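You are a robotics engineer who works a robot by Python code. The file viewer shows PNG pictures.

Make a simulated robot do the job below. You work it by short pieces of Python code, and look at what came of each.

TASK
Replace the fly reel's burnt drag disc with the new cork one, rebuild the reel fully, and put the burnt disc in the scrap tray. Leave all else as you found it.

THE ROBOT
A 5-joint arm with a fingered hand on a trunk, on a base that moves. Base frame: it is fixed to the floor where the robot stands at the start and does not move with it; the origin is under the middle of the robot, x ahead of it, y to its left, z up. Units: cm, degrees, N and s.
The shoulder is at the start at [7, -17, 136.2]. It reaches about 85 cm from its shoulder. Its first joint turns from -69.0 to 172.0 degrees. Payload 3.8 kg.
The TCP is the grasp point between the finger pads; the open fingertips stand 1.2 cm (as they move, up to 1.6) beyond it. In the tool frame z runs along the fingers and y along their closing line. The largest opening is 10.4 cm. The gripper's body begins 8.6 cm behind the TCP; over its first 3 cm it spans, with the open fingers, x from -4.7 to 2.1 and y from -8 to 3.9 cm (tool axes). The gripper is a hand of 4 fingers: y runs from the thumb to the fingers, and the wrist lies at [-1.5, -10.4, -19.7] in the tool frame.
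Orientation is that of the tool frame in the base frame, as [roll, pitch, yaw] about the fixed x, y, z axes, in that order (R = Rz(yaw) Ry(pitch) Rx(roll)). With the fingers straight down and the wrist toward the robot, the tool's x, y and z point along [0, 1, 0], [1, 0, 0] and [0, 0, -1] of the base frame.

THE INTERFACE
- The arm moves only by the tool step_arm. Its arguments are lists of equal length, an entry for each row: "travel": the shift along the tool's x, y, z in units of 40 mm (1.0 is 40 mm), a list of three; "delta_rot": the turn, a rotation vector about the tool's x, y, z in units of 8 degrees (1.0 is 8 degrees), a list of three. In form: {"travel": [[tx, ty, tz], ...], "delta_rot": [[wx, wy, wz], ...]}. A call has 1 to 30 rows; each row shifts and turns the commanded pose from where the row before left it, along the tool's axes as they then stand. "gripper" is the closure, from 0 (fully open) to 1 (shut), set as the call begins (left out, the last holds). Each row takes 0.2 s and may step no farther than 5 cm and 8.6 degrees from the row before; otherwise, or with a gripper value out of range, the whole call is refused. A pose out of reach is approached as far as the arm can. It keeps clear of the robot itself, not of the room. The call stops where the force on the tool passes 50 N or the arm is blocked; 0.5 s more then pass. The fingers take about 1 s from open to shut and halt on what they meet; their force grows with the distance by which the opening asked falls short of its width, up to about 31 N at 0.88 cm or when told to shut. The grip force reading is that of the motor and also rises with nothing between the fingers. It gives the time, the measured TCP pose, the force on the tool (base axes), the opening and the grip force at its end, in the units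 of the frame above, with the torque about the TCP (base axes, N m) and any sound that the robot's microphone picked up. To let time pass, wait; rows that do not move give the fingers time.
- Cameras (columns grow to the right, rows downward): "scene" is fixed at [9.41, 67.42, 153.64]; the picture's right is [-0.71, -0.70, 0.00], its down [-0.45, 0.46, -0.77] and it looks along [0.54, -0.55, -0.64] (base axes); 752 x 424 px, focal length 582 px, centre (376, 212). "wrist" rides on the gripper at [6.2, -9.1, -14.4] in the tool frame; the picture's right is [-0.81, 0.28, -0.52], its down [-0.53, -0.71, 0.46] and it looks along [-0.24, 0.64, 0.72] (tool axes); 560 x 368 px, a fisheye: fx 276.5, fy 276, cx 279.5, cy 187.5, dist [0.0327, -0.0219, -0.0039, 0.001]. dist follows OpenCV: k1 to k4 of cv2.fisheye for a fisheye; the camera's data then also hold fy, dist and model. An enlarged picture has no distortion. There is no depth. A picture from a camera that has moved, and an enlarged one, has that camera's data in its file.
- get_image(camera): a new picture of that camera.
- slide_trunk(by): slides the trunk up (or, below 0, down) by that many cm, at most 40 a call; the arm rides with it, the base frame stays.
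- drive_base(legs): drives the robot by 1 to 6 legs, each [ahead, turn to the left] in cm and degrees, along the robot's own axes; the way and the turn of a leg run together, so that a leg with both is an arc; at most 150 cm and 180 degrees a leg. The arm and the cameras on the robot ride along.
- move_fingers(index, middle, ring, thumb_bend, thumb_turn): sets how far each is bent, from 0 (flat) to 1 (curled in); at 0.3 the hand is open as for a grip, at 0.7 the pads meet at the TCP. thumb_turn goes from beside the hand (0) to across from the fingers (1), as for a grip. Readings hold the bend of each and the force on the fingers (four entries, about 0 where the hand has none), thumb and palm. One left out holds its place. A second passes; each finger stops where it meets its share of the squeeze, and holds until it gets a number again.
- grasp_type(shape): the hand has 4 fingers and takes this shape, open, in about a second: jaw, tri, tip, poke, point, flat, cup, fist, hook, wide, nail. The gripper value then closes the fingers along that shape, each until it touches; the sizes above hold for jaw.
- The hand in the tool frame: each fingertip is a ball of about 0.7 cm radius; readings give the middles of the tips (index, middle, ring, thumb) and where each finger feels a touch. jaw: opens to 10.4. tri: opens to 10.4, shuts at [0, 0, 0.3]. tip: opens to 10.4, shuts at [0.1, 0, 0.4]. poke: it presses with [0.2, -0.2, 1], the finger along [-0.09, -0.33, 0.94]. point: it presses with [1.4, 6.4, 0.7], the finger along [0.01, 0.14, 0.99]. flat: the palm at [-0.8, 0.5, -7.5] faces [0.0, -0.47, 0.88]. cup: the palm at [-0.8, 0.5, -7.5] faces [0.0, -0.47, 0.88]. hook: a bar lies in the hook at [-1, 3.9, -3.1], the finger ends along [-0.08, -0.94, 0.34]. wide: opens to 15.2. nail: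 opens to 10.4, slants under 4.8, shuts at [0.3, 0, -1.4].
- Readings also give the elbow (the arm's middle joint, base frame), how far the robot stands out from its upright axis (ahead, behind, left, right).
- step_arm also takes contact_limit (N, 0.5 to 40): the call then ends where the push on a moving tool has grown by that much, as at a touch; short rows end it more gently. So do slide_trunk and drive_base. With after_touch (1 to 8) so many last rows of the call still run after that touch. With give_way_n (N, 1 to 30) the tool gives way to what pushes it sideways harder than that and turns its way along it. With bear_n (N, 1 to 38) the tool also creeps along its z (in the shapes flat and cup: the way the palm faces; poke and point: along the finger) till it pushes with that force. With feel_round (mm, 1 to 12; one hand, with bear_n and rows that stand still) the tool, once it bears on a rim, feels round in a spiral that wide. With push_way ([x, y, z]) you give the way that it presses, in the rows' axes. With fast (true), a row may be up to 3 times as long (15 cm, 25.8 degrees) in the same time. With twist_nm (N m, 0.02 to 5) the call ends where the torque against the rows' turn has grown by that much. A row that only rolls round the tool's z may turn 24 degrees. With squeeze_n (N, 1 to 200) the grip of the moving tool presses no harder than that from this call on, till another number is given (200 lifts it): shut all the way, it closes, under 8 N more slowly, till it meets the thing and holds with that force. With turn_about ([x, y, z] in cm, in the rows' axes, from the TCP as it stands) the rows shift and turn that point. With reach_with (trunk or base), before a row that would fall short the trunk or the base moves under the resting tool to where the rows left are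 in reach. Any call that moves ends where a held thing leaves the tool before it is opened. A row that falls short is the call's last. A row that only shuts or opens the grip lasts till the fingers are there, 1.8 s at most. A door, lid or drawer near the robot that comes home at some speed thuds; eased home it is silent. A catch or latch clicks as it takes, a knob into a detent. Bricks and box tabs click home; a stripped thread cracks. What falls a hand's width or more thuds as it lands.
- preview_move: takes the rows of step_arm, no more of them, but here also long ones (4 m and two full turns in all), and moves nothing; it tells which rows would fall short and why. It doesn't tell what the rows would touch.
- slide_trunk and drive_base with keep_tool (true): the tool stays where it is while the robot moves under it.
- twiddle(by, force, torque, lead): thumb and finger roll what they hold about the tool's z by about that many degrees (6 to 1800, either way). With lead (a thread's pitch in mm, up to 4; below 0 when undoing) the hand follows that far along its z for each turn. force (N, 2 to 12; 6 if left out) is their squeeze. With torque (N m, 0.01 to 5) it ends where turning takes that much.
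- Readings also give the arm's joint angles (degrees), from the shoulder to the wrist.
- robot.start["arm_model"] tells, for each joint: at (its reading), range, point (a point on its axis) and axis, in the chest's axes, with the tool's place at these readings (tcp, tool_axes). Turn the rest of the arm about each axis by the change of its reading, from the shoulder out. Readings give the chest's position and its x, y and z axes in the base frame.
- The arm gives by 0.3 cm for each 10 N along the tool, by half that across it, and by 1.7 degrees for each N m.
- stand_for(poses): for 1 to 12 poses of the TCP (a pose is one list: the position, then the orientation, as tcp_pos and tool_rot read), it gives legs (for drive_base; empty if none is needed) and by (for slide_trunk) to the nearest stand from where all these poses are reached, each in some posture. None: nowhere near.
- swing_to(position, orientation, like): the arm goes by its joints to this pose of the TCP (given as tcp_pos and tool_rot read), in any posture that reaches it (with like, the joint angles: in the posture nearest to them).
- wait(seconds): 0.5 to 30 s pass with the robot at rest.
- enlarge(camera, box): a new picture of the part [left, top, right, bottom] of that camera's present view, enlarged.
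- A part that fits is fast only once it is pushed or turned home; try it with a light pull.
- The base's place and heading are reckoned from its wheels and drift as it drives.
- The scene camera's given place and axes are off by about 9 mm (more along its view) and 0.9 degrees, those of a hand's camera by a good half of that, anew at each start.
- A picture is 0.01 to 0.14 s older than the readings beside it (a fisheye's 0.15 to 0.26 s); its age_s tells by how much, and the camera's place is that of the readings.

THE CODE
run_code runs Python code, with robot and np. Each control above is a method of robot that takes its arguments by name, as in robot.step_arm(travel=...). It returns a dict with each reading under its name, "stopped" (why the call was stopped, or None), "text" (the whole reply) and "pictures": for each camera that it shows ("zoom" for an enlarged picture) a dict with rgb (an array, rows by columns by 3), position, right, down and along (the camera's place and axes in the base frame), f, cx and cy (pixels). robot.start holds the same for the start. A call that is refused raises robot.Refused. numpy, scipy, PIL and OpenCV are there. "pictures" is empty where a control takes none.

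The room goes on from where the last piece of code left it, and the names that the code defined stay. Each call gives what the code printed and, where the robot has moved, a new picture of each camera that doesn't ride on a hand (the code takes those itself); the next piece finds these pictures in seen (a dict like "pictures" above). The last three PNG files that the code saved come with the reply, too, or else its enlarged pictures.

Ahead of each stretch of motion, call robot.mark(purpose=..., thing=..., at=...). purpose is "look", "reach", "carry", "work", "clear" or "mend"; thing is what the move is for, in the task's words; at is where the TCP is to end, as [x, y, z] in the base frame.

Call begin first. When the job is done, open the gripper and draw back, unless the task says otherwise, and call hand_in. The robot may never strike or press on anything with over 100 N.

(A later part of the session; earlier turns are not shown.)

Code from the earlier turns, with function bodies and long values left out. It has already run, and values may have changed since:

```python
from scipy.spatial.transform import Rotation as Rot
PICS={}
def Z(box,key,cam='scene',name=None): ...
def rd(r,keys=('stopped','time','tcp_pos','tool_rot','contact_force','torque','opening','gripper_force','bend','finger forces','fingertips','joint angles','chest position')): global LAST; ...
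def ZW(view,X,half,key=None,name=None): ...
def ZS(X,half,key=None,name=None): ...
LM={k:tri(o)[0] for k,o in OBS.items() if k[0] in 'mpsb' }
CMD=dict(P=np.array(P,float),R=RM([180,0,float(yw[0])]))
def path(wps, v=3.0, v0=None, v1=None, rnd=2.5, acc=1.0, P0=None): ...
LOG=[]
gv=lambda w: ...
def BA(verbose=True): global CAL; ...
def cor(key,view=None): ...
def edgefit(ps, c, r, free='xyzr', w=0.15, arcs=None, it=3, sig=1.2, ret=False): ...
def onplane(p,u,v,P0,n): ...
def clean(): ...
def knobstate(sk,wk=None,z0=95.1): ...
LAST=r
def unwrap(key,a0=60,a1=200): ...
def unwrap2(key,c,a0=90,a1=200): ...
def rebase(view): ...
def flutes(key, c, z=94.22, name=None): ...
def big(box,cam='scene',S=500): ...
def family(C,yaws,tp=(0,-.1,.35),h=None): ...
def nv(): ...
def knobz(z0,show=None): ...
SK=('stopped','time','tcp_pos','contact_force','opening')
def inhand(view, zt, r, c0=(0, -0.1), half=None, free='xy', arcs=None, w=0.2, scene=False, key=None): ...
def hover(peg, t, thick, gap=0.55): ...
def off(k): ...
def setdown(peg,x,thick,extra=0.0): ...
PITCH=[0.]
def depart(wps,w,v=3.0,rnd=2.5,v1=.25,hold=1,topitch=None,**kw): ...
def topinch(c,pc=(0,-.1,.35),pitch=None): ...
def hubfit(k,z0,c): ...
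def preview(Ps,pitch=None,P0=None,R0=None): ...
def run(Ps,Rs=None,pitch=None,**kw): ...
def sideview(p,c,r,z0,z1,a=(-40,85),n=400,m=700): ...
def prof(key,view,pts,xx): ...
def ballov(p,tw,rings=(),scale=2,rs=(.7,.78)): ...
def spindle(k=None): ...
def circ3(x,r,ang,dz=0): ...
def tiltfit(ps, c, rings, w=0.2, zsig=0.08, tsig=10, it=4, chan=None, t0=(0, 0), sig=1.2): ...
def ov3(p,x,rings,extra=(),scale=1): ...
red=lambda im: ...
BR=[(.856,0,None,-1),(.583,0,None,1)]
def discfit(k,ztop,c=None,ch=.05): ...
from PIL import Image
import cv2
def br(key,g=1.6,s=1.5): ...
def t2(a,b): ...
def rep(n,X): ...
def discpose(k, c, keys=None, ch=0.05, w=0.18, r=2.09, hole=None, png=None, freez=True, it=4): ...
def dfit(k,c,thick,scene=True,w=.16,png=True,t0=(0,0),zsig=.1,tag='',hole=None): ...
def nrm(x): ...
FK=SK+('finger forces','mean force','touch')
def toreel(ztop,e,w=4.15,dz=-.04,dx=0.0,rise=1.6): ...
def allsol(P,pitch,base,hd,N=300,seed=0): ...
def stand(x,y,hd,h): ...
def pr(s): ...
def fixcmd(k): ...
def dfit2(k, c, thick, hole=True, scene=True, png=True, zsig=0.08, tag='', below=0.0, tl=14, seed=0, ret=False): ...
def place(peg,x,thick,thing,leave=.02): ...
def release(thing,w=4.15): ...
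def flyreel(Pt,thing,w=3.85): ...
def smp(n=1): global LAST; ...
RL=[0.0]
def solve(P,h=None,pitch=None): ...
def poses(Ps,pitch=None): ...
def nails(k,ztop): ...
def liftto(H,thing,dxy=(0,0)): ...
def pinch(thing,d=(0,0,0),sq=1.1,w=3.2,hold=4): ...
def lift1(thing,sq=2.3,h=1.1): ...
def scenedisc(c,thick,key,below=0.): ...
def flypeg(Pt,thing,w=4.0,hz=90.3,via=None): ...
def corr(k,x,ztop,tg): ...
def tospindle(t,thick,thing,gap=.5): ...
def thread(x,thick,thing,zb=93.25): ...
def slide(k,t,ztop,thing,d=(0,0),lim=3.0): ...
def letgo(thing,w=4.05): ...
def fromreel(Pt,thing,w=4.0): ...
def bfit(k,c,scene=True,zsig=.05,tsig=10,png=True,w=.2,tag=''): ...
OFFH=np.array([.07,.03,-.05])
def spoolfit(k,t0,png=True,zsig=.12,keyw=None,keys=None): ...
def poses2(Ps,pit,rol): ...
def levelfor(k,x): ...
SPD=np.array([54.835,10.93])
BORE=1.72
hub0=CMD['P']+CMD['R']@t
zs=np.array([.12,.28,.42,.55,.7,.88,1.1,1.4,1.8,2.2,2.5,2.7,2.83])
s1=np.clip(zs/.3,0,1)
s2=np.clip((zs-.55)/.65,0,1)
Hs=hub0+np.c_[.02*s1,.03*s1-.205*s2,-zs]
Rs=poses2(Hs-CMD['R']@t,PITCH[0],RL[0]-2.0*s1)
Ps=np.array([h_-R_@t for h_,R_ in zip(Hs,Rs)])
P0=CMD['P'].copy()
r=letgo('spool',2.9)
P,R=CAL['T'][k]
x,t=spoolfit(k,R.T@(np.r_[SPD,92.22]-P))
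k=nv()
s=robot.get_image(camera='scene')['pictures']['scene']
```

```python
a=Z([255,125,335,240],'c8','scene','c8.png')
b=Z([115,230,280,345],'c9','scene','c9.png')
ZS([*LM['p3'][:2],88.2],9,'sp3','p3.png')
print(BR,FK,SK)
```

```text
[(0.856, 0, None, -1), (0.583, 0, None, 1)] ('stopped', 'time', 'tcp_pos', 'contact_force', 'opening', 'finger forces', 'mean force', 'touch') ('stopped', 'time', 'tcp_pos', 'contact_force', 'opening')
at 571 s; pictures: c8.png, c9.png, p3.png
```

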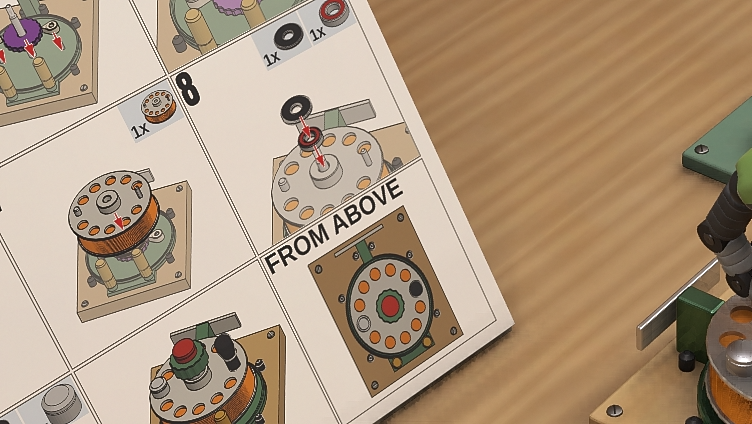

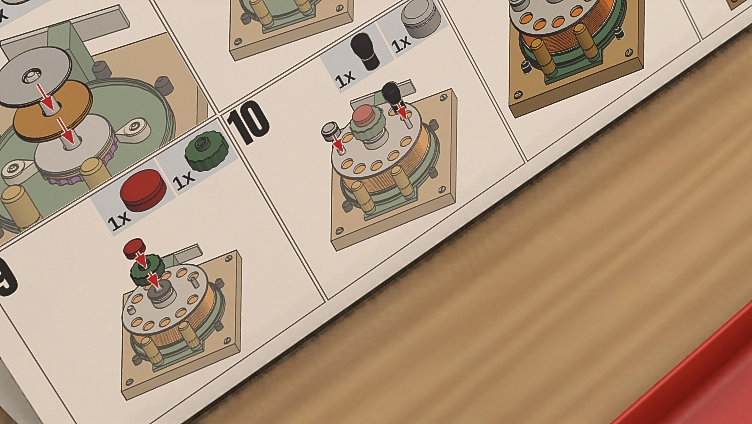

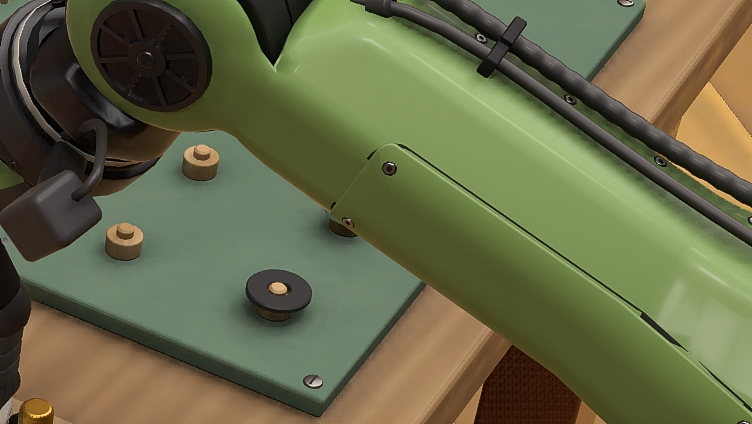

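```python
for i,(P,R,r) in enumerate(LOG):
    if r['opening']<2.35 or i>len(LOG)-16:
        print(i,r['time'],P.round(2),r['tool_rot'],r.get('shape'),r['opening'],r['finger forces'],r['contact_force'],(r['stopped'] or '')[:25])
```

```text
6 46.1 [54.93 10.76 95.42] [-179.9, 0.1, 93.9] tip 1.5 [6.4, 0.0, 0.0, 0.1, 6.3, 0.1] [0.2, 1.1, 1.0] 
7 47.4 [54.93 10.76 96.32] [179.8, 0.1, 93.7] tip 1.33 [3.4, 0.0, 0.1, 0.0, 3.6, 0.1] [0.1, -0.3, 4.0] stopped in row 4: the for
15 65.6 [54.98 10.52 93.5 ] [179.9, -0.3, 93.3] nail 1.6 [9.1, 0.1, 0.0, 0.0, 7.7, 0.0] [-0.1, 0.1, 3.1] 
16 66.9 [54.98 10.52 93.9 ] [-180.0, -0.2, 93.3] nail 1.5 [6.5, 0.0, 0.0, 0.0, 6.4, 0.1] [0.3, 1.7, -2.6] 
17 68.2 [54.98 10.52 94.2 ] [-180.0, -0.2, 93.3] nail 1.46 [6.7, 0.0, 0.1, 0.0, 6.6, 0.0] [-0.6, 0.7, -4.0] 
18 69.1 [54.98 10.52 93.62] [179.8, -0.3, 93.3] nail 1.53 [9.8, 0.0, 0.0, 0.0, 10.2, 0.0] [0.4, -2.9, 4.4] 
20 94.8 [55.52  7.02 92.4 ] [180.0, 0.1, 87.4] nail 1.11 [6.4, 0.0, 0.0, 0.1, 6.5, 0.1] [0.5, -0.2, -0.6] 
21 96.2 [55.52  7.02 93.  ] [-179.9, 0.3, 87.4] nail 1.08 [5.1, 0.0, 0.0, 0.1, 5.4, 0.1] [-0.4, 2.1, -3.8] 
22 97.8 [55.52  7.02 92.4 ] [-180.0, 0.0, 87.3] nail 1.08 [7.2, 0.0, 0.0, 0.1, 7.0, 0.0] [-0.4, -1.3, 2.0] 
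37 255.4 [54.85 10.86 93.18] [-179.7, -0.1, 94.2] tip 2.22 [3.1, 0.1, 0.0, 0.1, 2.2, 0.0] [2.2, 0.7, -0.6] 
38 256.5 [54.85 10.86 95.38] [-179.9, 0.2, 93.9] tip 2.18 [2.9, 0.0, 0.0, 0.0, 2.9, 0.0] [0.2, -0.6, 0.8] 
39 259.4 [50.22 -7.53 89.02] [-179.9, 0.2, 59.5] tip 2.18 [2.8, 0.1, 0.1, 0.0, 2.8, 0.0] [-0.5, -0.2, 0.6] 
40 260.7 [50.28 -7.51 88.34] [-179.9, 0.1, 60.5] tip 2.18 [2.8, 0.0, 0.1, 0.0, 2.9, 0.0] [0.4, 0.2, 0.3] 
43 268.1 [54.86 10.6  91.58] [-179.9, 0.0, 93.8] nail 1.5 [3.6, 0.0, 0.1, 0.0, 2.7, 0.0] [0.4, 0.0, 1.1] 
44 269.5 [54.86 10.6  94.28] [-179.9, 0.1, 93.7] nail 1.41 [2.7, 0.1, 0.0, 0.0, 2.8, 0.0] [-0.8, -0.4, 0.4] 
45 273.0 [ 51.04 -14.42  88.19] [179.9, 0.4, 43.4] nail 1.41 [2.6, 0.0, 0.0, 0.1, 2.7, 0.1] [0.2, -0.1, 0.0] 
46 274.3 [ 51.15 -14.36  87.4 ] [-179.9, 0.3, 44.6] nail 1.41 [3.3, 0.0, 0.1, 0.0, 3.1, 0.0] [-0.3, -0.5, 0.7] 
49 282.2 [54.92 10.67 90.69] [180.0, 0.0, 94.0] nail 1.95 [8.9, 0.0, 1.0, 0.1, 8.6, 0.0] [1.2, -1.7, 3.5] 
51 286.7 [54.96 10.33 90.77] [179.9, 8.9, 107.2] nail 1.98 [9.7, 0.0, 0.1, 0.0, 8.8, 0.1] [0.8, -1.3, 1.9] 
52 288.4 [54.98 10.38 92.07] [180.0, 9.1, 107.2] nail 1.89 [8.3, 0.1, 0.1, 0.0, 8.9, 0.1] [-0.5, 0.6, -0.4] 
53 290.5 [54.98 10.38 97.27] [179.9, 9.1, 106.6] nail 1.82 [9.3, 0.1, 0.0, 0.0, 9.7, 0.0] [0.3, 0.8, -0.7] 
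54 292.6 [53.5 24.  89.1] [-179.9, 9.0, 128.7] nail 1.82 [9.4, 0.0, 0.0, 0.1, 9.7, 0.0] [0.3, 0.2, -0.3] 
55 294.4 [53.5 24.  88.2] [179.9, 9.1, 128.5] nail 1.82 [9.3, 0.0, 0.0, 0.0, 9.7, 0.1] [-0.3, 0.0, -0.6] 
56 296.7 [58.5 24.  89. ] [179.8, 9.0, 127.1] nail 1.81 [9.3, 0.1, 0.0, 0.1, 10.1, 0.0] [0.8, -0.8, -0.9] 
57 298.2 [58.5 24.  88.1] [179.8, 9.1, 127.1] nail 1.8 [9.9, 0.1, 0.1, 0.1, 9.3, 0.1] [-0.1, -0.2, 0.5] stopped in row 5: the for
62 311.4 [54.76 10.94 90.95] [-180.0, -3.0, 89.9] tip 1.52 [12.0, 0.1, 0.1, 0.1, 1.0, 0.0] [2.6, -0.6, 0.8] 
66 319.7 [54.83 10.79 89.41] [-179.8, -1.5, 92.3] nail 1.36 [3.3, 0.0, 0.0, 0.1, 3.5, 0.1] [0.1, 0.5, 1.3] 
67 321.6 [54.83 10.77 94.41] [179.9, -1.3, 91.7] nail 1.34 [2.5, 0.0, 0.0, 0.1, 2.5, 0.0] [-0.4, 0.2, 0.6] 
68 325.5 [ 65.6  -18.91  88.07] [-180.0, -1.5, 46.5] nail 1.34 [2.6, 0.0, 0.0, 0.0, 2.6, 0.1] [-0.9, 0.0, 0.4] 
69 326.8 [ 65.53 -18.87  87.44] [-179.9, -1.5, 47.0] nail 1.34 [3.0, 0.1, 0.0, 0.1, 2.6, 0.0] [0.8, -0.2, 0.2] 
169 536.0 [ 65.77 -18.71  87.33] [179.8, -4.1, 44.0] nail 2.19 [0.1, 0.0, 0.0, 0.0, 0.1, 0.0] [0.0, 0.7, -0.7] 
170 537.3 [ 65.73 -18.63  87.39] [179.8, -4.1, 44.0] nail 1.64 [1.5, 0.0, 0.1, 0.0, 0.2, 0.0] [0.0, -1.8, 0.2] 
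171 538.2 [ 65.78 -18.68  87.34] [179.8, -4.1, 44.0] nail 1.51 [3.3, 0.0, 0.0, 0.0, 2.5, 0.1] [-0.3, -0.5, 0.0] 
172 538.9 [ 65.78 -18.68  87.64] [179.6, -4.2, 44.0] nail 1.51 [3.0, 0.0, 0.1, 0.1, 2.9, 0.1] [-0.1, 0.2, -0.3] 
173 540.4 [ 65.78 -18.68  88.24] [179.8, -4.1, 43.4] nail 1.51 [2.9, 0.0, 0.0, 0.0, 2.9, 0.1] [-1.0, -0.2, -0.7] 
174 544.1 [55.01 10.94 94.2 ] [179.8, -4.1, 88.3] nail 1.51 [2.8, 0.0, 0.1, 0.0, 2.9, 0.1] [0.1, -0.3, -0.3] 
175 545.9 [55.05 10.89 92.71] [179.8, -4.1, 88.3] nail 1.51 [2.8, 0.1, 0.1, 0.0, 2.8, 0.0] [0.3, 0.7, 0.6] 
176 548.7 [55.01 10.95 89.63] [179.7, -4.1, 88.9] nail 1.5 [2.7, 0.0, 0.0, 0.0, 2.6, 0.0] [0.1, -0.7, 0.3] 
177 550.3 [55.01 10.95 89.63] [179.7, -4.1, 88.9] nail 3.09 [0.0, 0.0, 0.0, 0.0, 0.0, 0.1] [0.6, 0.4, -0.7] 
178 554.0 [58.45 24.07 88.5 ] [179.7, 9.2, 127.4] nail 3.09 [0.0, 0.0, 0.0, 0.1, 0.0, 0.0] [-0.8, 1.2, 0.0] 
179 555.1 [58.44 24.12 88.12] [179.7, 9.1, 127.4] nail 3.09 [0.1, 0.0, 0.0, 0.1, 0.0, 0.0] [-0.5, 0.4, -0.3] 
180 557.1 [58.44 24.12 88.12] [179.7, 9.1, 127.4] nail 1.94 [9.0, 0.0, 0.0, 0.1, 9.5, 0.1] [0.2, -0.8, 1.5] 
181 558.8 [58.44 24.12 89.42] [179.7, 9.1, 127.5] nail 1.82 [8.3, 0.1, 0.1, 0.0, 8.4, 0.0] [0.5, -0.1, -0.9] 
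182 562.7 [55.05 10.66 96.87] [-177.0, 1.8, 95.5] nail 1.72 [7.9, 0.0, 0.0, 0.0, 7.9, 0.1] [-0.6, -0.4, -0.9] 
183 565.3 [55.05 10.9  94.09] [-177.1, 1.7, 96.3] nail 1.7 [8.8, 0.0, 0.0, 0.0, 8.9, 0.0] [-0.7, 0.3, -0.9] 
184 568.7 [55.1  10.73 91.27] [-178.9, 2.1, 96.8] nail 1.81 [9.7, 0.0, 0.1, 0.0, 9.7, 0.0] [-0.4, -0.6, -0.8] 
185 569.6 [55.1  10.7  91.14] [-179.0, 2.1, 96.8] nail 1.81 [9.5, 0.0, 0.0, 0.0, 9.5, 0.0] [0.8, -0.7, -0.5] 
186 571.2 [55.1  10.7  91.14] [-179.0, 2.1, 96.8] nail 2.82 [0.0, 0.1, 0.1, 0.1, 0.0, 0.0] [0.6, -0.5, 0.2]
at 571 s; pictures: none, as the robot has not moved
```

```python
TB=np.array([.1,-.15,-1.0]);RL[0]=0.;PITCH[0]=-1.5
Pt=topinch([*LM['p3'][:2],88.40],TB)+OFFH;print(Pt)
P0=CMD['P'].copy()
wps=[np.r_[P0[:2],95.3],[P0[0]-.8,P0[1]-8,95.3],np.r_[Pt[:2],90.6],Pt]
Ps=path(wps,v=3.0,v0=.35,v1=.12,rnd=[1.2,4,2],acc=.5)
s=np.r_[0,np.cumsum(np.linalg.norm(np.diff(Ps,axis=0),axis=1))];f=np.clip((s-3)/15,0,1);f=f*f*(3-2*f)
Rs=poses2(Ps,2.0+f*(-3.5),1.29*(1-f))
print(Ps.round(1))
robot.mark(purpose='reach',thing='top bearing',at=Pt.tolist())
r=run(Ps,Rs,hold=3,quiet=True);rd(r,FK)
k=nv();print(CAL['T'][k][0],off(k))
x,t=bfit(k,[*LM['p3'][:2],88.40])
```

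```text
[ 51.26649535 -14.27820773  87.34772498]
[[ 55.1  10.7  91.8]
 [ 55.1  10.7  92.8]
 [ 55.1  10.7  94.3]
 [ 55.    9.2  95.3]
 [ 54.7   6.8  95.3]
 [ 54.4   4.   95.2]
 [ 54.    1.2  94.8]
 [ 53.6  -1.5  94.1]
 [ 53.1  -4.2  93.4]
 [ 52.6  -6.9  92.6]
 [ 52.1  -9.6  91.9]
 [ 51.7 -11.9  91.3]
 [ 51.4 -13.6  90.5]
 [ 51.3 -14.2  89.1]
 [ 51.3 -14.3  88.1]
 [ 51.3 -14.3  87.5]
 [ 51.3 -14.3  87.3]]
stopped: None | time: 575.3 | tcp_pos: [51.28, -14.31, 87.33] | contact_force: [0.4, 0.0, 0.2] | opening: 2.82 | finger forces: [0.1, 0.0, 0.0, 0.0, 0.0, 0.1] | mean force: [0.37, -0.23, -0.1]
  extra: {'mean force': [0.37, -0.23, -0.1], "joints allow a turn about the tool's z of": [0.0, 0.0]}
[ 51.14400269 -14.30154972  87.35899609] [ 0.12249266  0.02334199 -0.01127111]
  bearing top [ 51.141 -14.066  88.387] tilt [ 0.5 -0. ] (304, 0.97) tool [ 0.19 -0.17 -1.02]
at 575 s; pictures: scene, df.png
```

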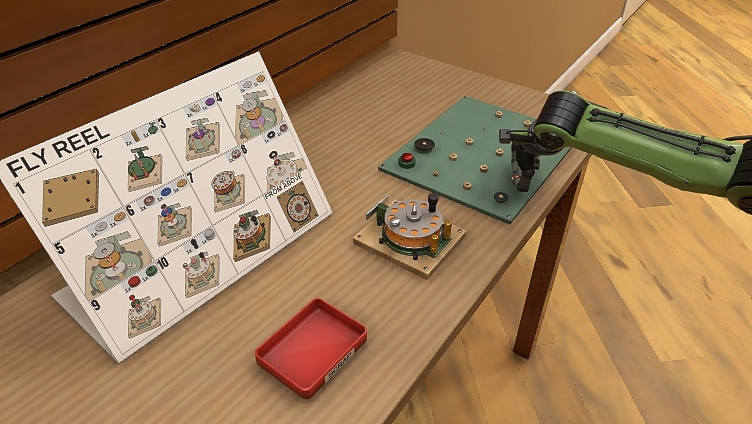

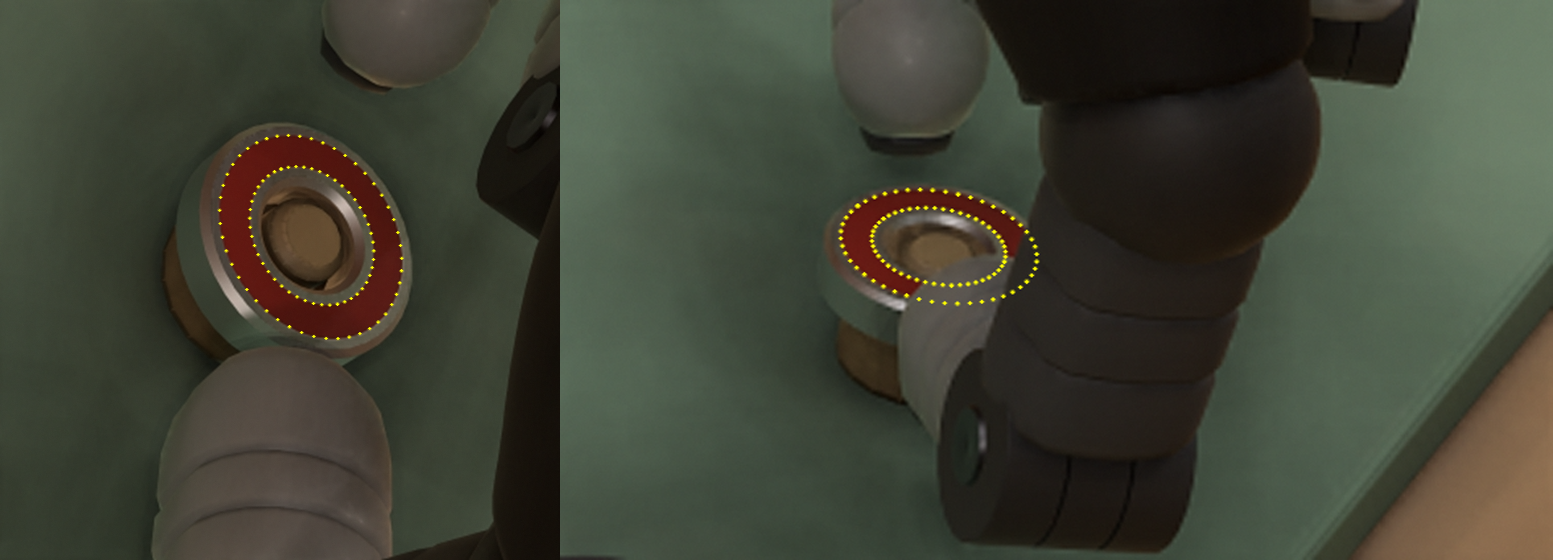

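```python
sp=spindle(k)
ZS([54.85,10.9,92.2],2.2,'shub','hub.png')
print(edgefit([cor('shub')],[54.85,10.95,92.2],1.184,'xy',w=.15),edgefit([cor('shub')],[54.85,10.95,91.33],1.255,'xy',arcs=[[(-85,85)]],w=.2))
d=corr(k,x,88.40,TB)*[.6,.6,0]
ok=pinch('top bearing',d,sq=3,w=.8)
if ok:
    lift1('top bearing',sq=3,h=.9)
    k=nv();x,t=bfit(k,CAL['T'][k][0]+CAL['T'][k][1]@TB)
```

```text
spindle scene [54.892 10.862] (90, 0.77)
(array([54.874, 10.938, 92.2  ,  1.184]), (81, 0.91)) (array([54.886, 10.923, 91.33 ,  1.255]), (57, 0.93))
  corr [0.046 0.087 0.039]
!! stopped in row 5: the held thing left the tool; the commanded pose is now the measured one []
stopped: stopped in row 5: the held thing left the tool; the commanded pose is now the measured one | time: 576.7 | tcp_pos: [51.22, -14.2, 87.38] | contact_force: [1.6, -2.1, 2.6] | opening: 1.45 | finger forces: [3.2, 0.0, 0.0, 0.0, 1.2, 0.0] | mean force: [-0.23, 0.75, 0.53] | touch: [[-0.03, 0.85, -0.8], None, None, [-0.09, -1.1, -0.81]] | gripper_force: 2.7
  extra: {'mean force': [-0.23, 0.75, 0.53], 'touch': [[-0.03, 0.85, -0.8], None, None, [-0.09, -1.1, -0.81]], "joints allow a turn about the tool's z of": [0.0, 0.0], 'stopped in row 5': 'the held thing left the tool; the commanded pose is now the measured one'}
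at 577 s; pictures: scene, hub.png
```

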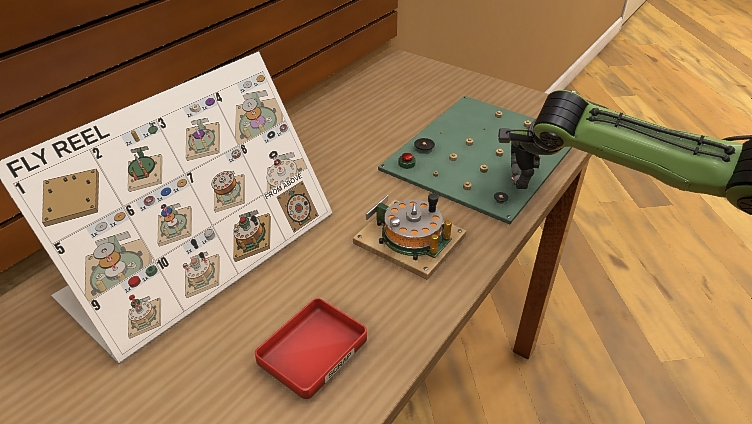

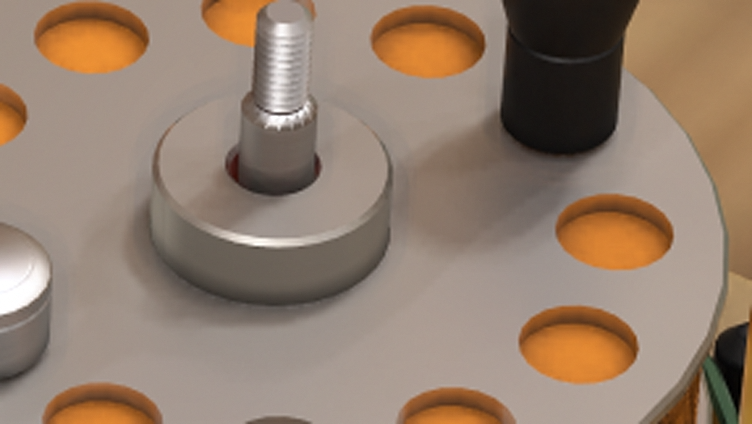

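```python
k=nv();print(CAL['T'][k][0],off(k));x,t=bfit(k,[*LM['p3'][:2],88.40],zsig=.15)
print(LAST['text'])
```

```text
[ 51.23354363 -14.26158059  87.43101225] [ 0.06051276  0.03562406 -0.08328727]
  bearing top [ 51.131 -14.062  88.39 ] tilt [0.5 0.1] (200, 0.95) tool [ 0.09 -0.21 -0.96]
time: 576.7
tcp_pos: [51.22, -14.2, 87.38]
tool_rot: [179.9, -1.8, 42.8]
contact_force: [1.6, -2.1, 2.6]
mean force: [-0.23, 0.75, 0.53]
torque: [0.0, 0.0, -0.03]
opening: 1.45
gripper_force: 2.7
shape: nail
bend: [0.73, 0.97, 0.98, 0.5, 1.0]
finger forces: [3.2, 0.0, 0.0, 0.0, 1.2, 0.0]
fingertips: [[0.27, 1.43, -1.34], [-0.79, -0.38, -5.26], [-2.48, -0.6, -5.99], [0.18, -1.68, -1.52]]
touch: [[-0.03, 0.85, -0.8], -, -, [-0.09, -1.1, -0.81]]
joint angles: [0.5, 32.3, 0.0, 94.4, 0.0, -75.6, 65.1]
elbow: [14.64, -13.09, 107.45]
joints allow a turn about the tool's z of: [0.0, 0.0]
trunk travel left (down, up): [-81.4, 12.6]
robot x, y, heading: [-2.85, 18.72, 11.9]
stands out: [49.6, 27.2, 30.9, 48.9]
chest position: [-2.68, 18.69, 136.17]
chest axes: [[0.978, 0.2086, 0.0], [-0.2086, 0.978, 0.0004], [0.0001, -0.0004, 1.0]]
stopped in row 5: the held thing left the tool; the commanded pose is now the measured one
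at 577 s; pictures: df.png
```

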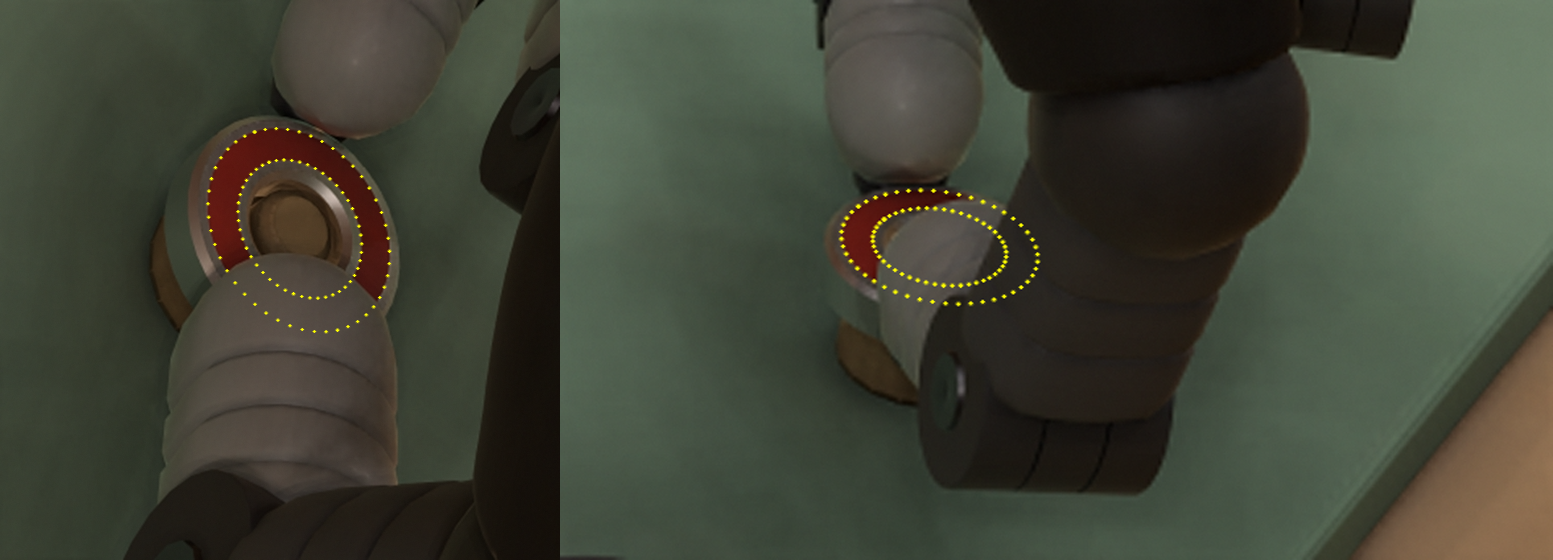

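```python
CMD['P']=CAL['T'][k][0]+[.04,.02,-.05]
ok=pinch('top bearing',(.04,-.045,-.04),sq=3,w=.8,hold=1)
if ok:
    lift1('top bearing',sq=3,h=.9)
    k=nv();x,t=bfit(k,CAL['T'][k][0]+CAL['T'][k][1]@TB)
```

```text
stopped: None | time: 577.1 | tcp_pos: [51.22, -14.2, 87.38] | contact_force: [0.5, -1.0, 1.6] | opening: 1.45 | finger forces: [3.3, 0.1, 0.0, 0.0, 1.5, 0.0] | touch: [[-0.13, 0.79, -0.79], None, None, [-0.06, -1.16, -0.8]] | gripper_force: 3.7
  extra: {'touch': [[-0.13, 0.79, -0.79], None, None, [-0.06, -1.16, -0.8]], "joints allow a turn about the tool's z of": [0.0, 0.0]}
stopped: None | time: 579.4 | tcp_pos: [51.23, -14.2, 88.23] | contact_force: [-0.6, 0.6, 0.3] | opening: 1.33 | finger forces: [4.4, 0.1, 0.1, 0.0, 4.4, 0.0] | mean force: [-0.2, -0.12, -0.03] | touch: [[-0.02, 0.78, -0.7], None, None, [-0.07, -1.1, -0.71]] | gripper_force: 3.0
  extra: {'mean force': [-0.2, -0.12, -0.03], 'touch': [[-0.02, 0.78, -0.7], None, None, [-0.07, -1.1, -0.71]], "joints allow a turn about the tool's z of": [0.0, 0.0]}
  bearing top [ 51.134 -14.091  89.196] tilt [-2.1  0.6] (193, 0.95) tool [ 0.11 -0.23 -0.92]
at 579 s; pictures: scene, df.png
```

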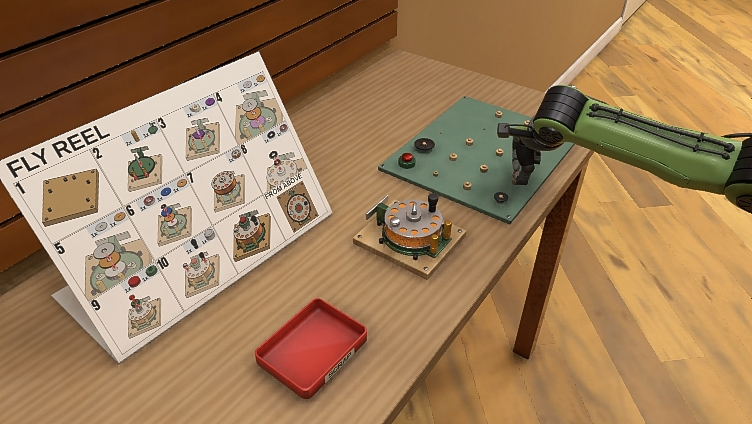

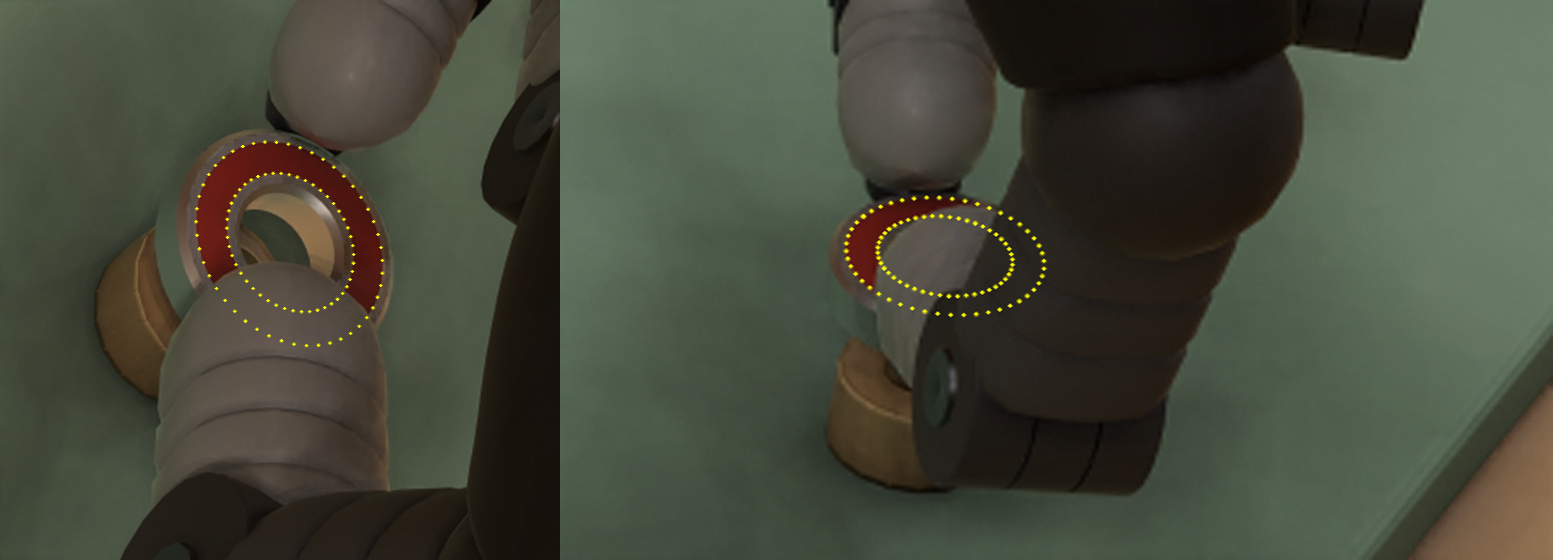

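```python
SPD=np.array([54.885,10.90]);SP=np.array([54.89,10.87])
tospindle(t,.5,'top bearing',gap=.4)
k=nv();x,t=bfit(k,CAL['T'][k][0]+CAL['T'][k][1]@t);print(off(k))
ZW(k,[*SP,93.9],1.9,k+'_v','v.png')
```

```text
stopped: None | time: 582.7 | tcp_pos: [55.28, 10.77, 94.25] | contact_force: [0.0, 0.4, -0.1] | opening: 1.29 | finger forces: [3.2, 0.0, 0.0, 0.1, 3.3, 0.0] | mean force: [0.13, -0.36, -0.1] | touch: [[-0.12, 0.91, -0.75], None, None, [-0.11, -1.06, -0.79]]
  extra: {'mean force': [0.13, -0.36, -0.1], 'touch': [[-0.12, 0.91, -0.75], None, None, [-0.11, -1.06, -0.79]], "joints allow a turn about the tool's z of": [0.0, 0.0]}
  bearing top [55.082 10.887 95.101] tilt [-2.2  1.2] (256, 0.95) tool [ 0.14 -0.18 -0.9 ]
[-0.08341943  0.07011002 -0.09119056]
at 583 s; pictures: scene, df.png, v.png
```

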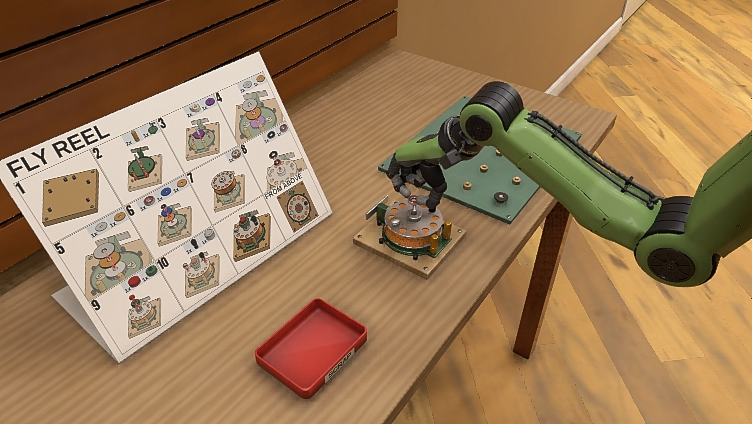

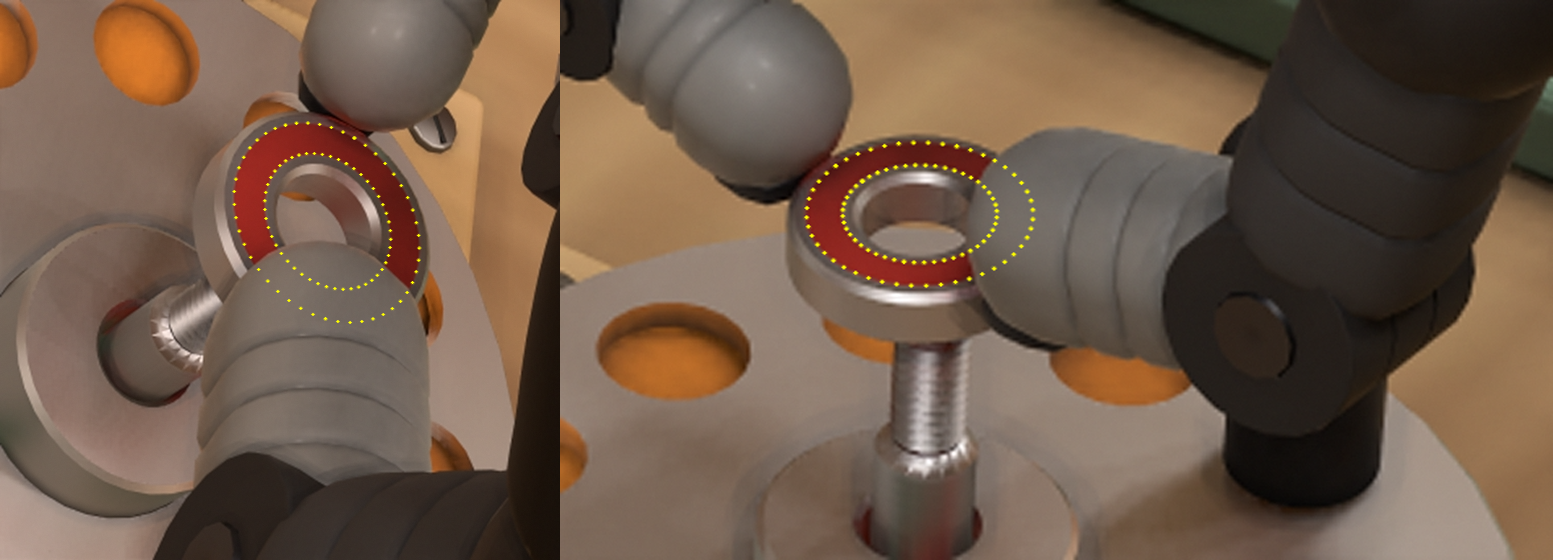

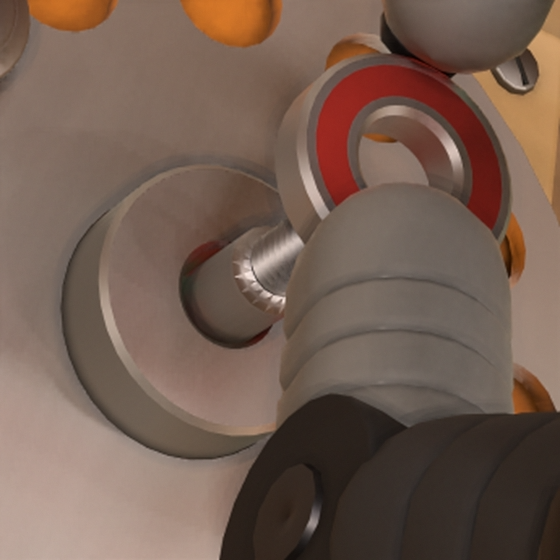

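```python
print(Rot.from_matrix(CMD['R']).as_euler('xyz',degrees=True),Rot.from_matrix(CAL['T'][k][1]).as_euler('xyz',degrees=True),LAST['tool_rot'])
thread(x,.5,'top bearing',zb=93.2)
k=nv();x,t=bfit(k,CAL['T'][k][0]+CAL['T'][k][1]@t);print(off(k));spindle(k)
```

```text
[180.          -1.5         91.67121503] [179.75997353  -1.63647573  91.37942055] [179.8, -1.8, 91.3]
  shift [-0.192  0.023  0.   ]
stopped: None | time: 584.5 | tcp_pos: [55.13, 10.87, 92.76] | contact_force: [0.3, 0.2, -0.6] | opening: 1.29 | finger forces: [3.3, 0.0, 0.1, 0.0, 3.3, 0.0] | mean force: [0.26, 0.01, 0.11] | touch: [[-0.08, 0.84, -0.7], None, None, [-0.07, -0.92, -0.84]]
  extra: {'mean force': [0.26, 0.01, 0.11], 'touch': [[-0.08, 0.84, -0.7], None, None, [-0.07, -0.92, -0.84]], "joints allow a turn about the tool's z of": [0.0, 0.0]}
  bearing top [54.858 10.907 93.613] tilt [-2.2  1.3] (226, 0.96) tool [ 0.13 -0.17 -0.89]
[-0.04352204  0.06556612 -0.01369333]
spindle scene [54.915 10.84 ] (86, 0.77)
spindle wrist [54.896 10.869] (83, 0.9)
at 585 s; pictures: scene, df.png
```

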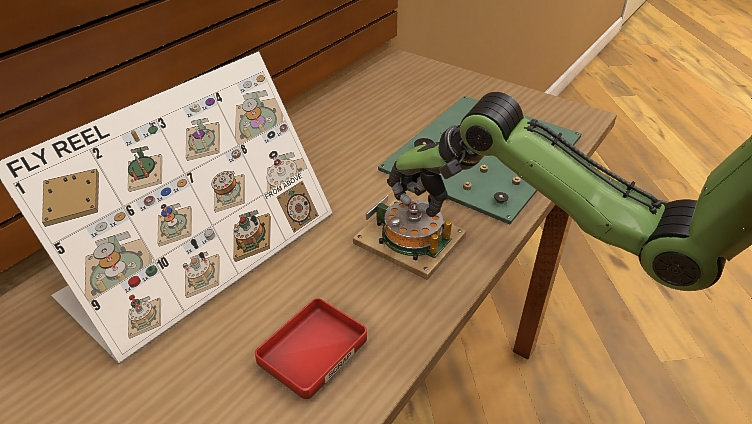

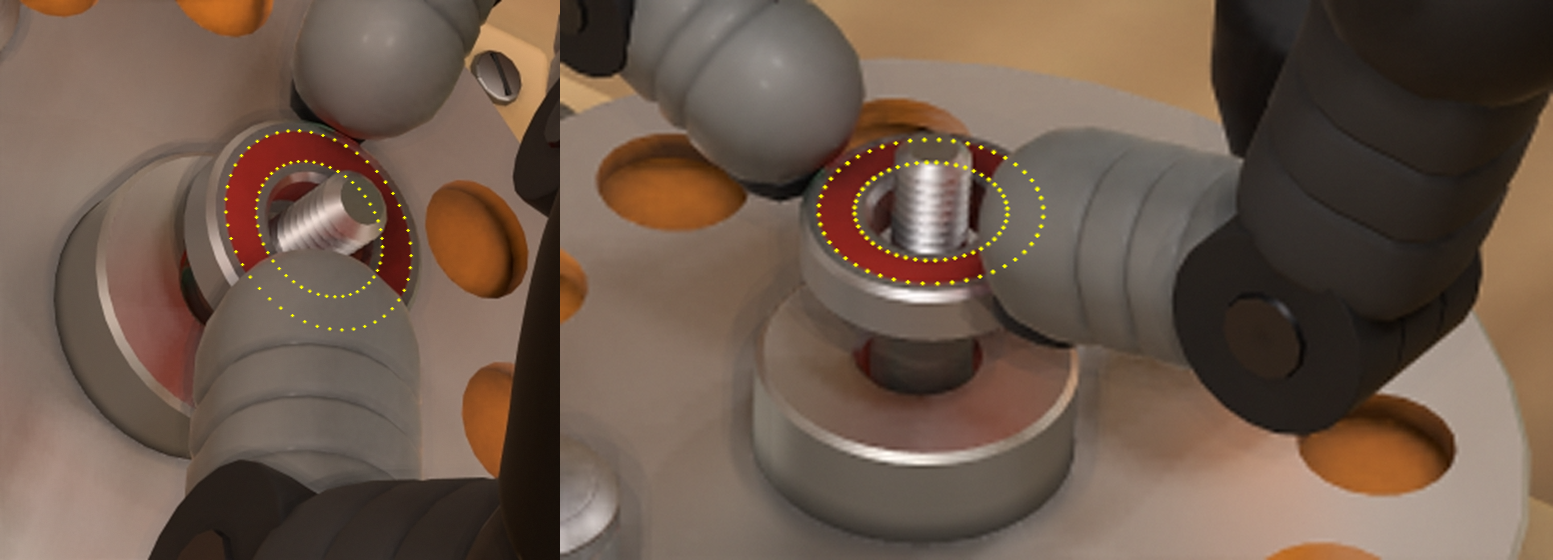

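```python
P1=CMD['P']+[.02,-.015,0];h=x[2]-92.70
robot.mark(purpose='carry',thing='top bearing',at=(P1-[0,0,h]).tolist())
r=run([P1-[0,0,h*f] for f in(.12,.3,.5,.7,.88,1.)],hold=3,quiet=True,contact_limit=3.0);rd(r,FK)
k=nv();x,t=bfit(k,CAL['T'][k][0]+CAL['T'][k][1]@t);print(off(k))
```

```text
stopped: None | time: 586.5 | tcp_pos: [55.06, 10.89, 91.75] | contact_force: [0.9, 0.3, -0.3] | opening: 1.29 | finger forces: [3.4, 0.0, 0.0, 0.0, 3.4, 0.0] | mean force: [-0.16, -0.25, -0.11] | touch: [[-0.11, 0.96, -0.68], None, None, [-0.11, -1.02, -0.8]]
  extra: {'mean force': [-0.16, -0.25, -0.11], 'touch': [[-0.11, 0.96, -0.68], None, None, [-0.11, -1.02, -0.8]], "joints allow a turn about the tool's z of": [0.0, 0.0]}
  bearing top [54.911 10.878 92.746] tilt [-1.1  2.1] (208, 0.95) tool [ 0.13 -0.17 -0.89]
[-0.06827264  0.07557297 -0.05366265]
at 587 s; pictures: scene, df.png
```

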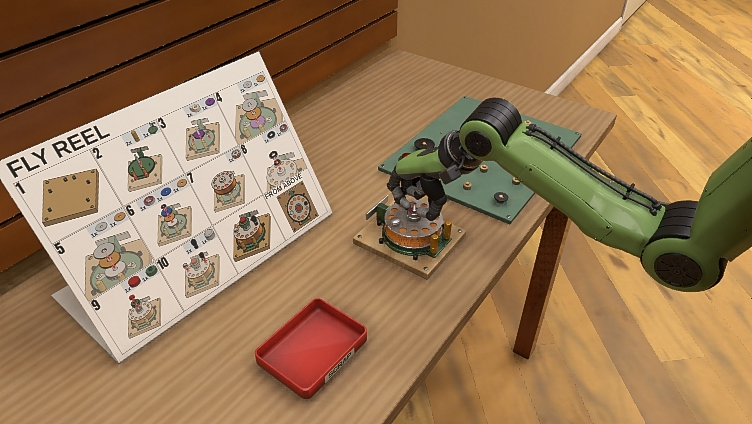

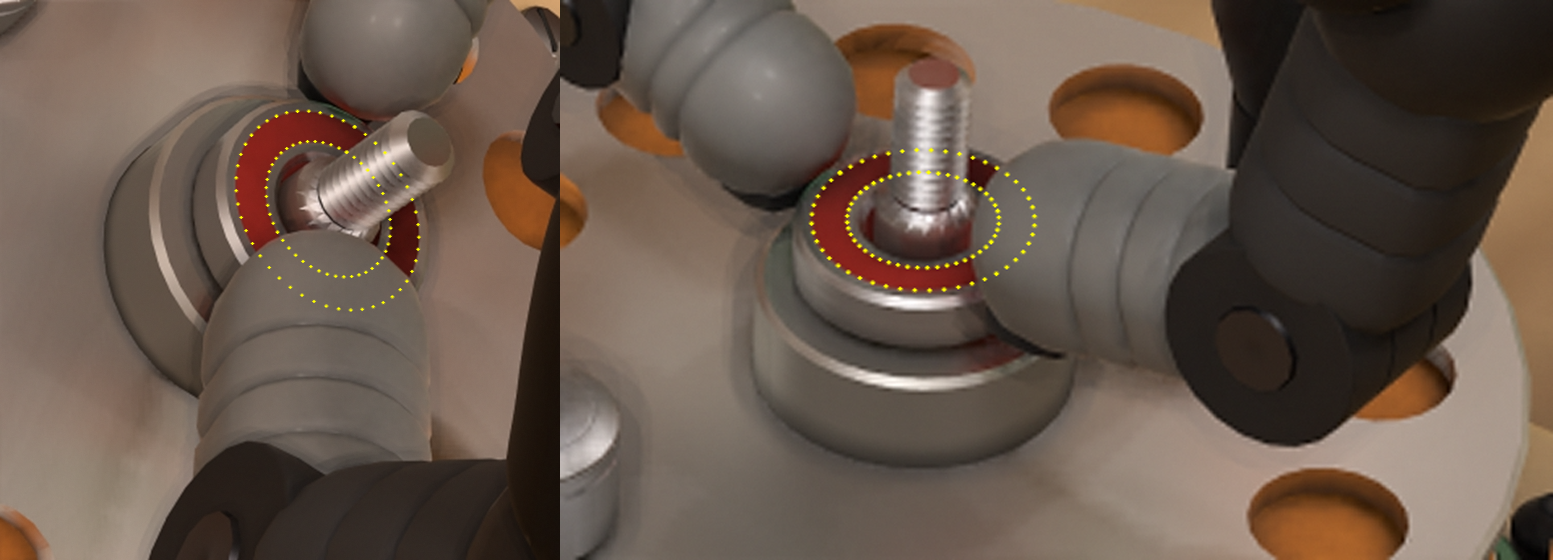

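```python
for i in (36,37,38,40): print(i,LOG[i][2]['tcp_pos'],LOG[i][2]['opening'],LOG[i][2]['fingertips'],LOG[i][2].get('touch'))
for i in range(24,37): print(i,LOG[i][0].round(2),LOG[i][2]['tool_rot'],LOG[i][2]['shape'],LOG[i][2]['opening'],LOG[i][2]['fingertips'][0],LOG[i][2]['fingertips'][3],LOG[i][2].get('touch'))
# keep my record of the commanded pose true
CMD['P']=CAL['T'][k][0]+[.03,.03,-.05];CMD['R']=Rot.from_euler('z',-.3,degrees=True).as_matrix()@CMD['R']
P0=CMD['P'].copy();robot.mark(purpose='clear',thing='top bearing',at=(P0+[0,0,.7]).tolist())
r=run([P0,P0,P0+[0,0,.2],P0+[0,0,.7]],[CMD['R']]*4,gripper=gv(2.7),quiet=True);rd(r,SK)
PITCH[0]=0.
PCT=np.array([.02,-.08,.38])
H=topinch([*LM['p1'][:2],88.05+1.6],PCT)+OFFH
Ps=path([np.r_[P0[:2],95.2],[P0[0]-1.5,P0[1]-7.5,95.2],H+[0,0,1.3],H],v=3.0,v0=.8,v1=.2,rnd=[1.2,4,1.2],acc=.6)
f=np.linspace(0,1,len(Ps)+1)[1:];Rs=poses2(Ps,-1.5*(1-f),0)
robot.mark(purpose='reach',thing='washer',at=(H-[0,0,1.6]).tolist())
r=run(Ps,Rs,quiet=True);rd(r,SK)
r=robot.grasp_type(shape='tip');rd(r,SK+('fingertips',))
k=nv();print(CAL['T'][k][0],off(k))
c=[*LM['p1'][:2],88.2];ZW(k,c,2.2,k+'_w');ZS(c,2.2,'s'+k+'_w')
xw,q=edgefit([cor(k+'_w',k),cor('s'+k+'_w')],c,1.28,'xyz',arcs=[[(100,260)],[(100,260)]],w=.2);print(xw,q)
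print(edgefit([cor(k+'_w',k)],c,1.28,'xy',arcs=[[(100,260)]],w=.2),edgefit([cor('s'+k+'_w')],c,1.28,'xy',arcs=[[(100,260)]],w=.2))
Image.fromarray(np.hstack([PICS[k+'_w']['rgb'],cv2.resize(PICS['s'+k+'_w']['rgb'],(993,560))])).save('a.png')
ZS([54.88,10.9,92.6],2.2,'shub','hub.png');xb,_=bfit('s',[54.89,10.89,92.7],png=False)
```

```text
36 [54.76, 10.89, 93.06] 4.16 [[-0.08, 2.77, 0.37], [-0.75, -0.36, -4.82], [-2.5, -0.7, -5.63], [0.0, -2.94, 0.33]] None
37 [54.8, 10.91, 93.08] 2.22 [[-0.06, 1.7, 0.43], [-0.74, -0.3, -5.35], [-2.49, -0.6, -5.99], [0.04, -2.02, 0.3]] [[0.11, 1.27, 0.42], None, None, [-0.06, -1.29, 0.25]]
38 [54.72, 10.79, 95.41] 2.18 [[-0.06, 1.7, 0.43], [-0.74, -0.3, -5.35], [-2.47, -0.61, -6.15], [0.04, -2.02, 0.3]] [[0.06, 1.21, 0.4], None, None, [-0.11, -1.41, 0.2]]
40 [50.18, -7.62, 88.32] 2.18 [[-0.06, 1.7, 0.43], [-0.74, -0.3, -5.35], [-2.47, -0.61, -6.15], [0.04, -2.02, 0.3]] [[0.03, 1.29, 0.48], None, None, [-0.05, -1.35, 0.35]]
24 [54.85 10.75 93.98] [179.9, 0.0, 94.0] tip 4.56 [-0.1, 2.77, 0.45] [-0.04, -3.21, 0.29] None
25 [54.92 10.76 94.  ] [180.0, 0.0, 93.9] tip 2.96 [-0.02, 1.98, 0.26] [0.15, -2.08, 0.35] [[0.1, 1.75, 0.35], None, None, [-0.07, -1.7, 0.25]]
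26 [54.89 10.85 93.99] [180.0, 11.8, 111.9] tip 2.7 [-0.02, 1.98, 0.26] [-0.36, -2.06, 0.25] [[0.1, 1.73, 0.27], None, None, [-0.39, -1.58, 0.24]]
27 [54.89 10.85 94.49] [-179.9, 11.8, 112.0] tip 2.9 [0.27, 2.24, 0.44] [-0.22, -2.06, 0.32] [[0.16, 1.75, 0.34], None, None, [-0.33, -1.57, 0.38]]
28 [54.89 10.85 93.99] [-179.9, 11.9, 112.0] tip 3.08 [-0.03, 2.13, 0.32] [-0.08, -2.18, 0.33] [[0.13, 1.65, 0.31], None, None, [-0.16, -1.59, 0.31]]
29 [54.92 10.76 94.07] [-180.0, 0.1, 94.3] tip 4.02 [0.02, 2.63, 0.48] [0.06, -2.74, 0.28] None
30 [54.92 10.78 94.58] [-179.9, 0.3, 94.1] tip 3.89 [0.03, 2.58, 0.44] [0.12, -2.62, 0.27] None
31 [54.93 10.74 94.68] [179.6, -0.2, 93.6] tip 3.0 [-0.03, 2.04, 0.35] [0.08, -2.35, 0.29] [[0.15, 1.54, 0.41], None, None, [-0.05, -1.82, 0.31]]
32 [54.93 10.74 96.48] [179.6, -0.1, 93.5] tip 3.0 [0.05, 2.06, 0.36] [0.08, -2.35, 0.29] [[0.13, 1.59, 0.4], None, None, [-0.17, -1.77, 0.23]]
33 [70.2 -4.2 88.6] [179.7, -0.2, 71.8] tip 3.0 [0.05, 2.06, 0.36] [0.08, -2.35, 0.29] [[0.13, 1.62, 0.38], None, None, [-0.04, -1.87, 0.39]]
34 [70.2  -4.2  88.27] [179.7, -0.3, 71.8] tip 3.0 [0.05, 2.06, 0.36] [0.08, -2.35, 0.29] [[0.12, 1.57, 0.45], None, None, [-0.11, -1.88, 0.32]]
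35 [54.92 10.85 94.6 ] [179.8, -0.3, 93.7] tip 4.16 [-0.08, 2.77, 0.37] [0.0, -2.94, 0.33] None
36 [54.85 10.86 93.18] [-179.7, -0.1, 94.2] tip 4.16 [-0.08, 2.77, 0.37] [0.0, -2.94, 0.33] None
stopped: None | time: 588.4 | tcp_pos: [55.18, 10.75, 92.51] | contact_force: [0.6, 0.7, -1.2] | opening: 2.7
  extra: {"joints allow a turn about the tool's z of": [0.0, 0.0]}
stopped: None | time: 591.2 | tcp_pos: [50.14, -7.35, 89.99] | contact_force: [0.0, -0.4, -0.1] | opening: 2.7
  extra: {"joints allow a turn about the tool's z of": [0.0, 0.0]}
stopped: None | time: 592.1 | tcp_pos: [50.14, -7.38, 89.98] | contact_force: [-0.5, -0.6, -0.3] | opening: 9.19 | fingertips: [[0.01, 5.78, 0.21], [-0.86, -0.42, -4.79], [-2.45, -0.73, -5.47], [0.15, -5.81, 0.17]]
[50.16965945 -7.45335196 89.98511331] [ 0.00118432 -0.03164129 -0.00511331]
[50.012 -7.504 88.15   1.28 ] (107, 0.99)
(array([49.991, -7.471, 88.2  ,  1.28 ]), (54, 1.0)) (array([49.982, -7.441, 88.2  ,  1.28 ]), (52, 1.0))
  bearing top [54.896 10.848 92.687] tilt [0.4 0.3] (160, 0.96) tool None
at 595 s; pictures: scene, a.png, hub.png
```

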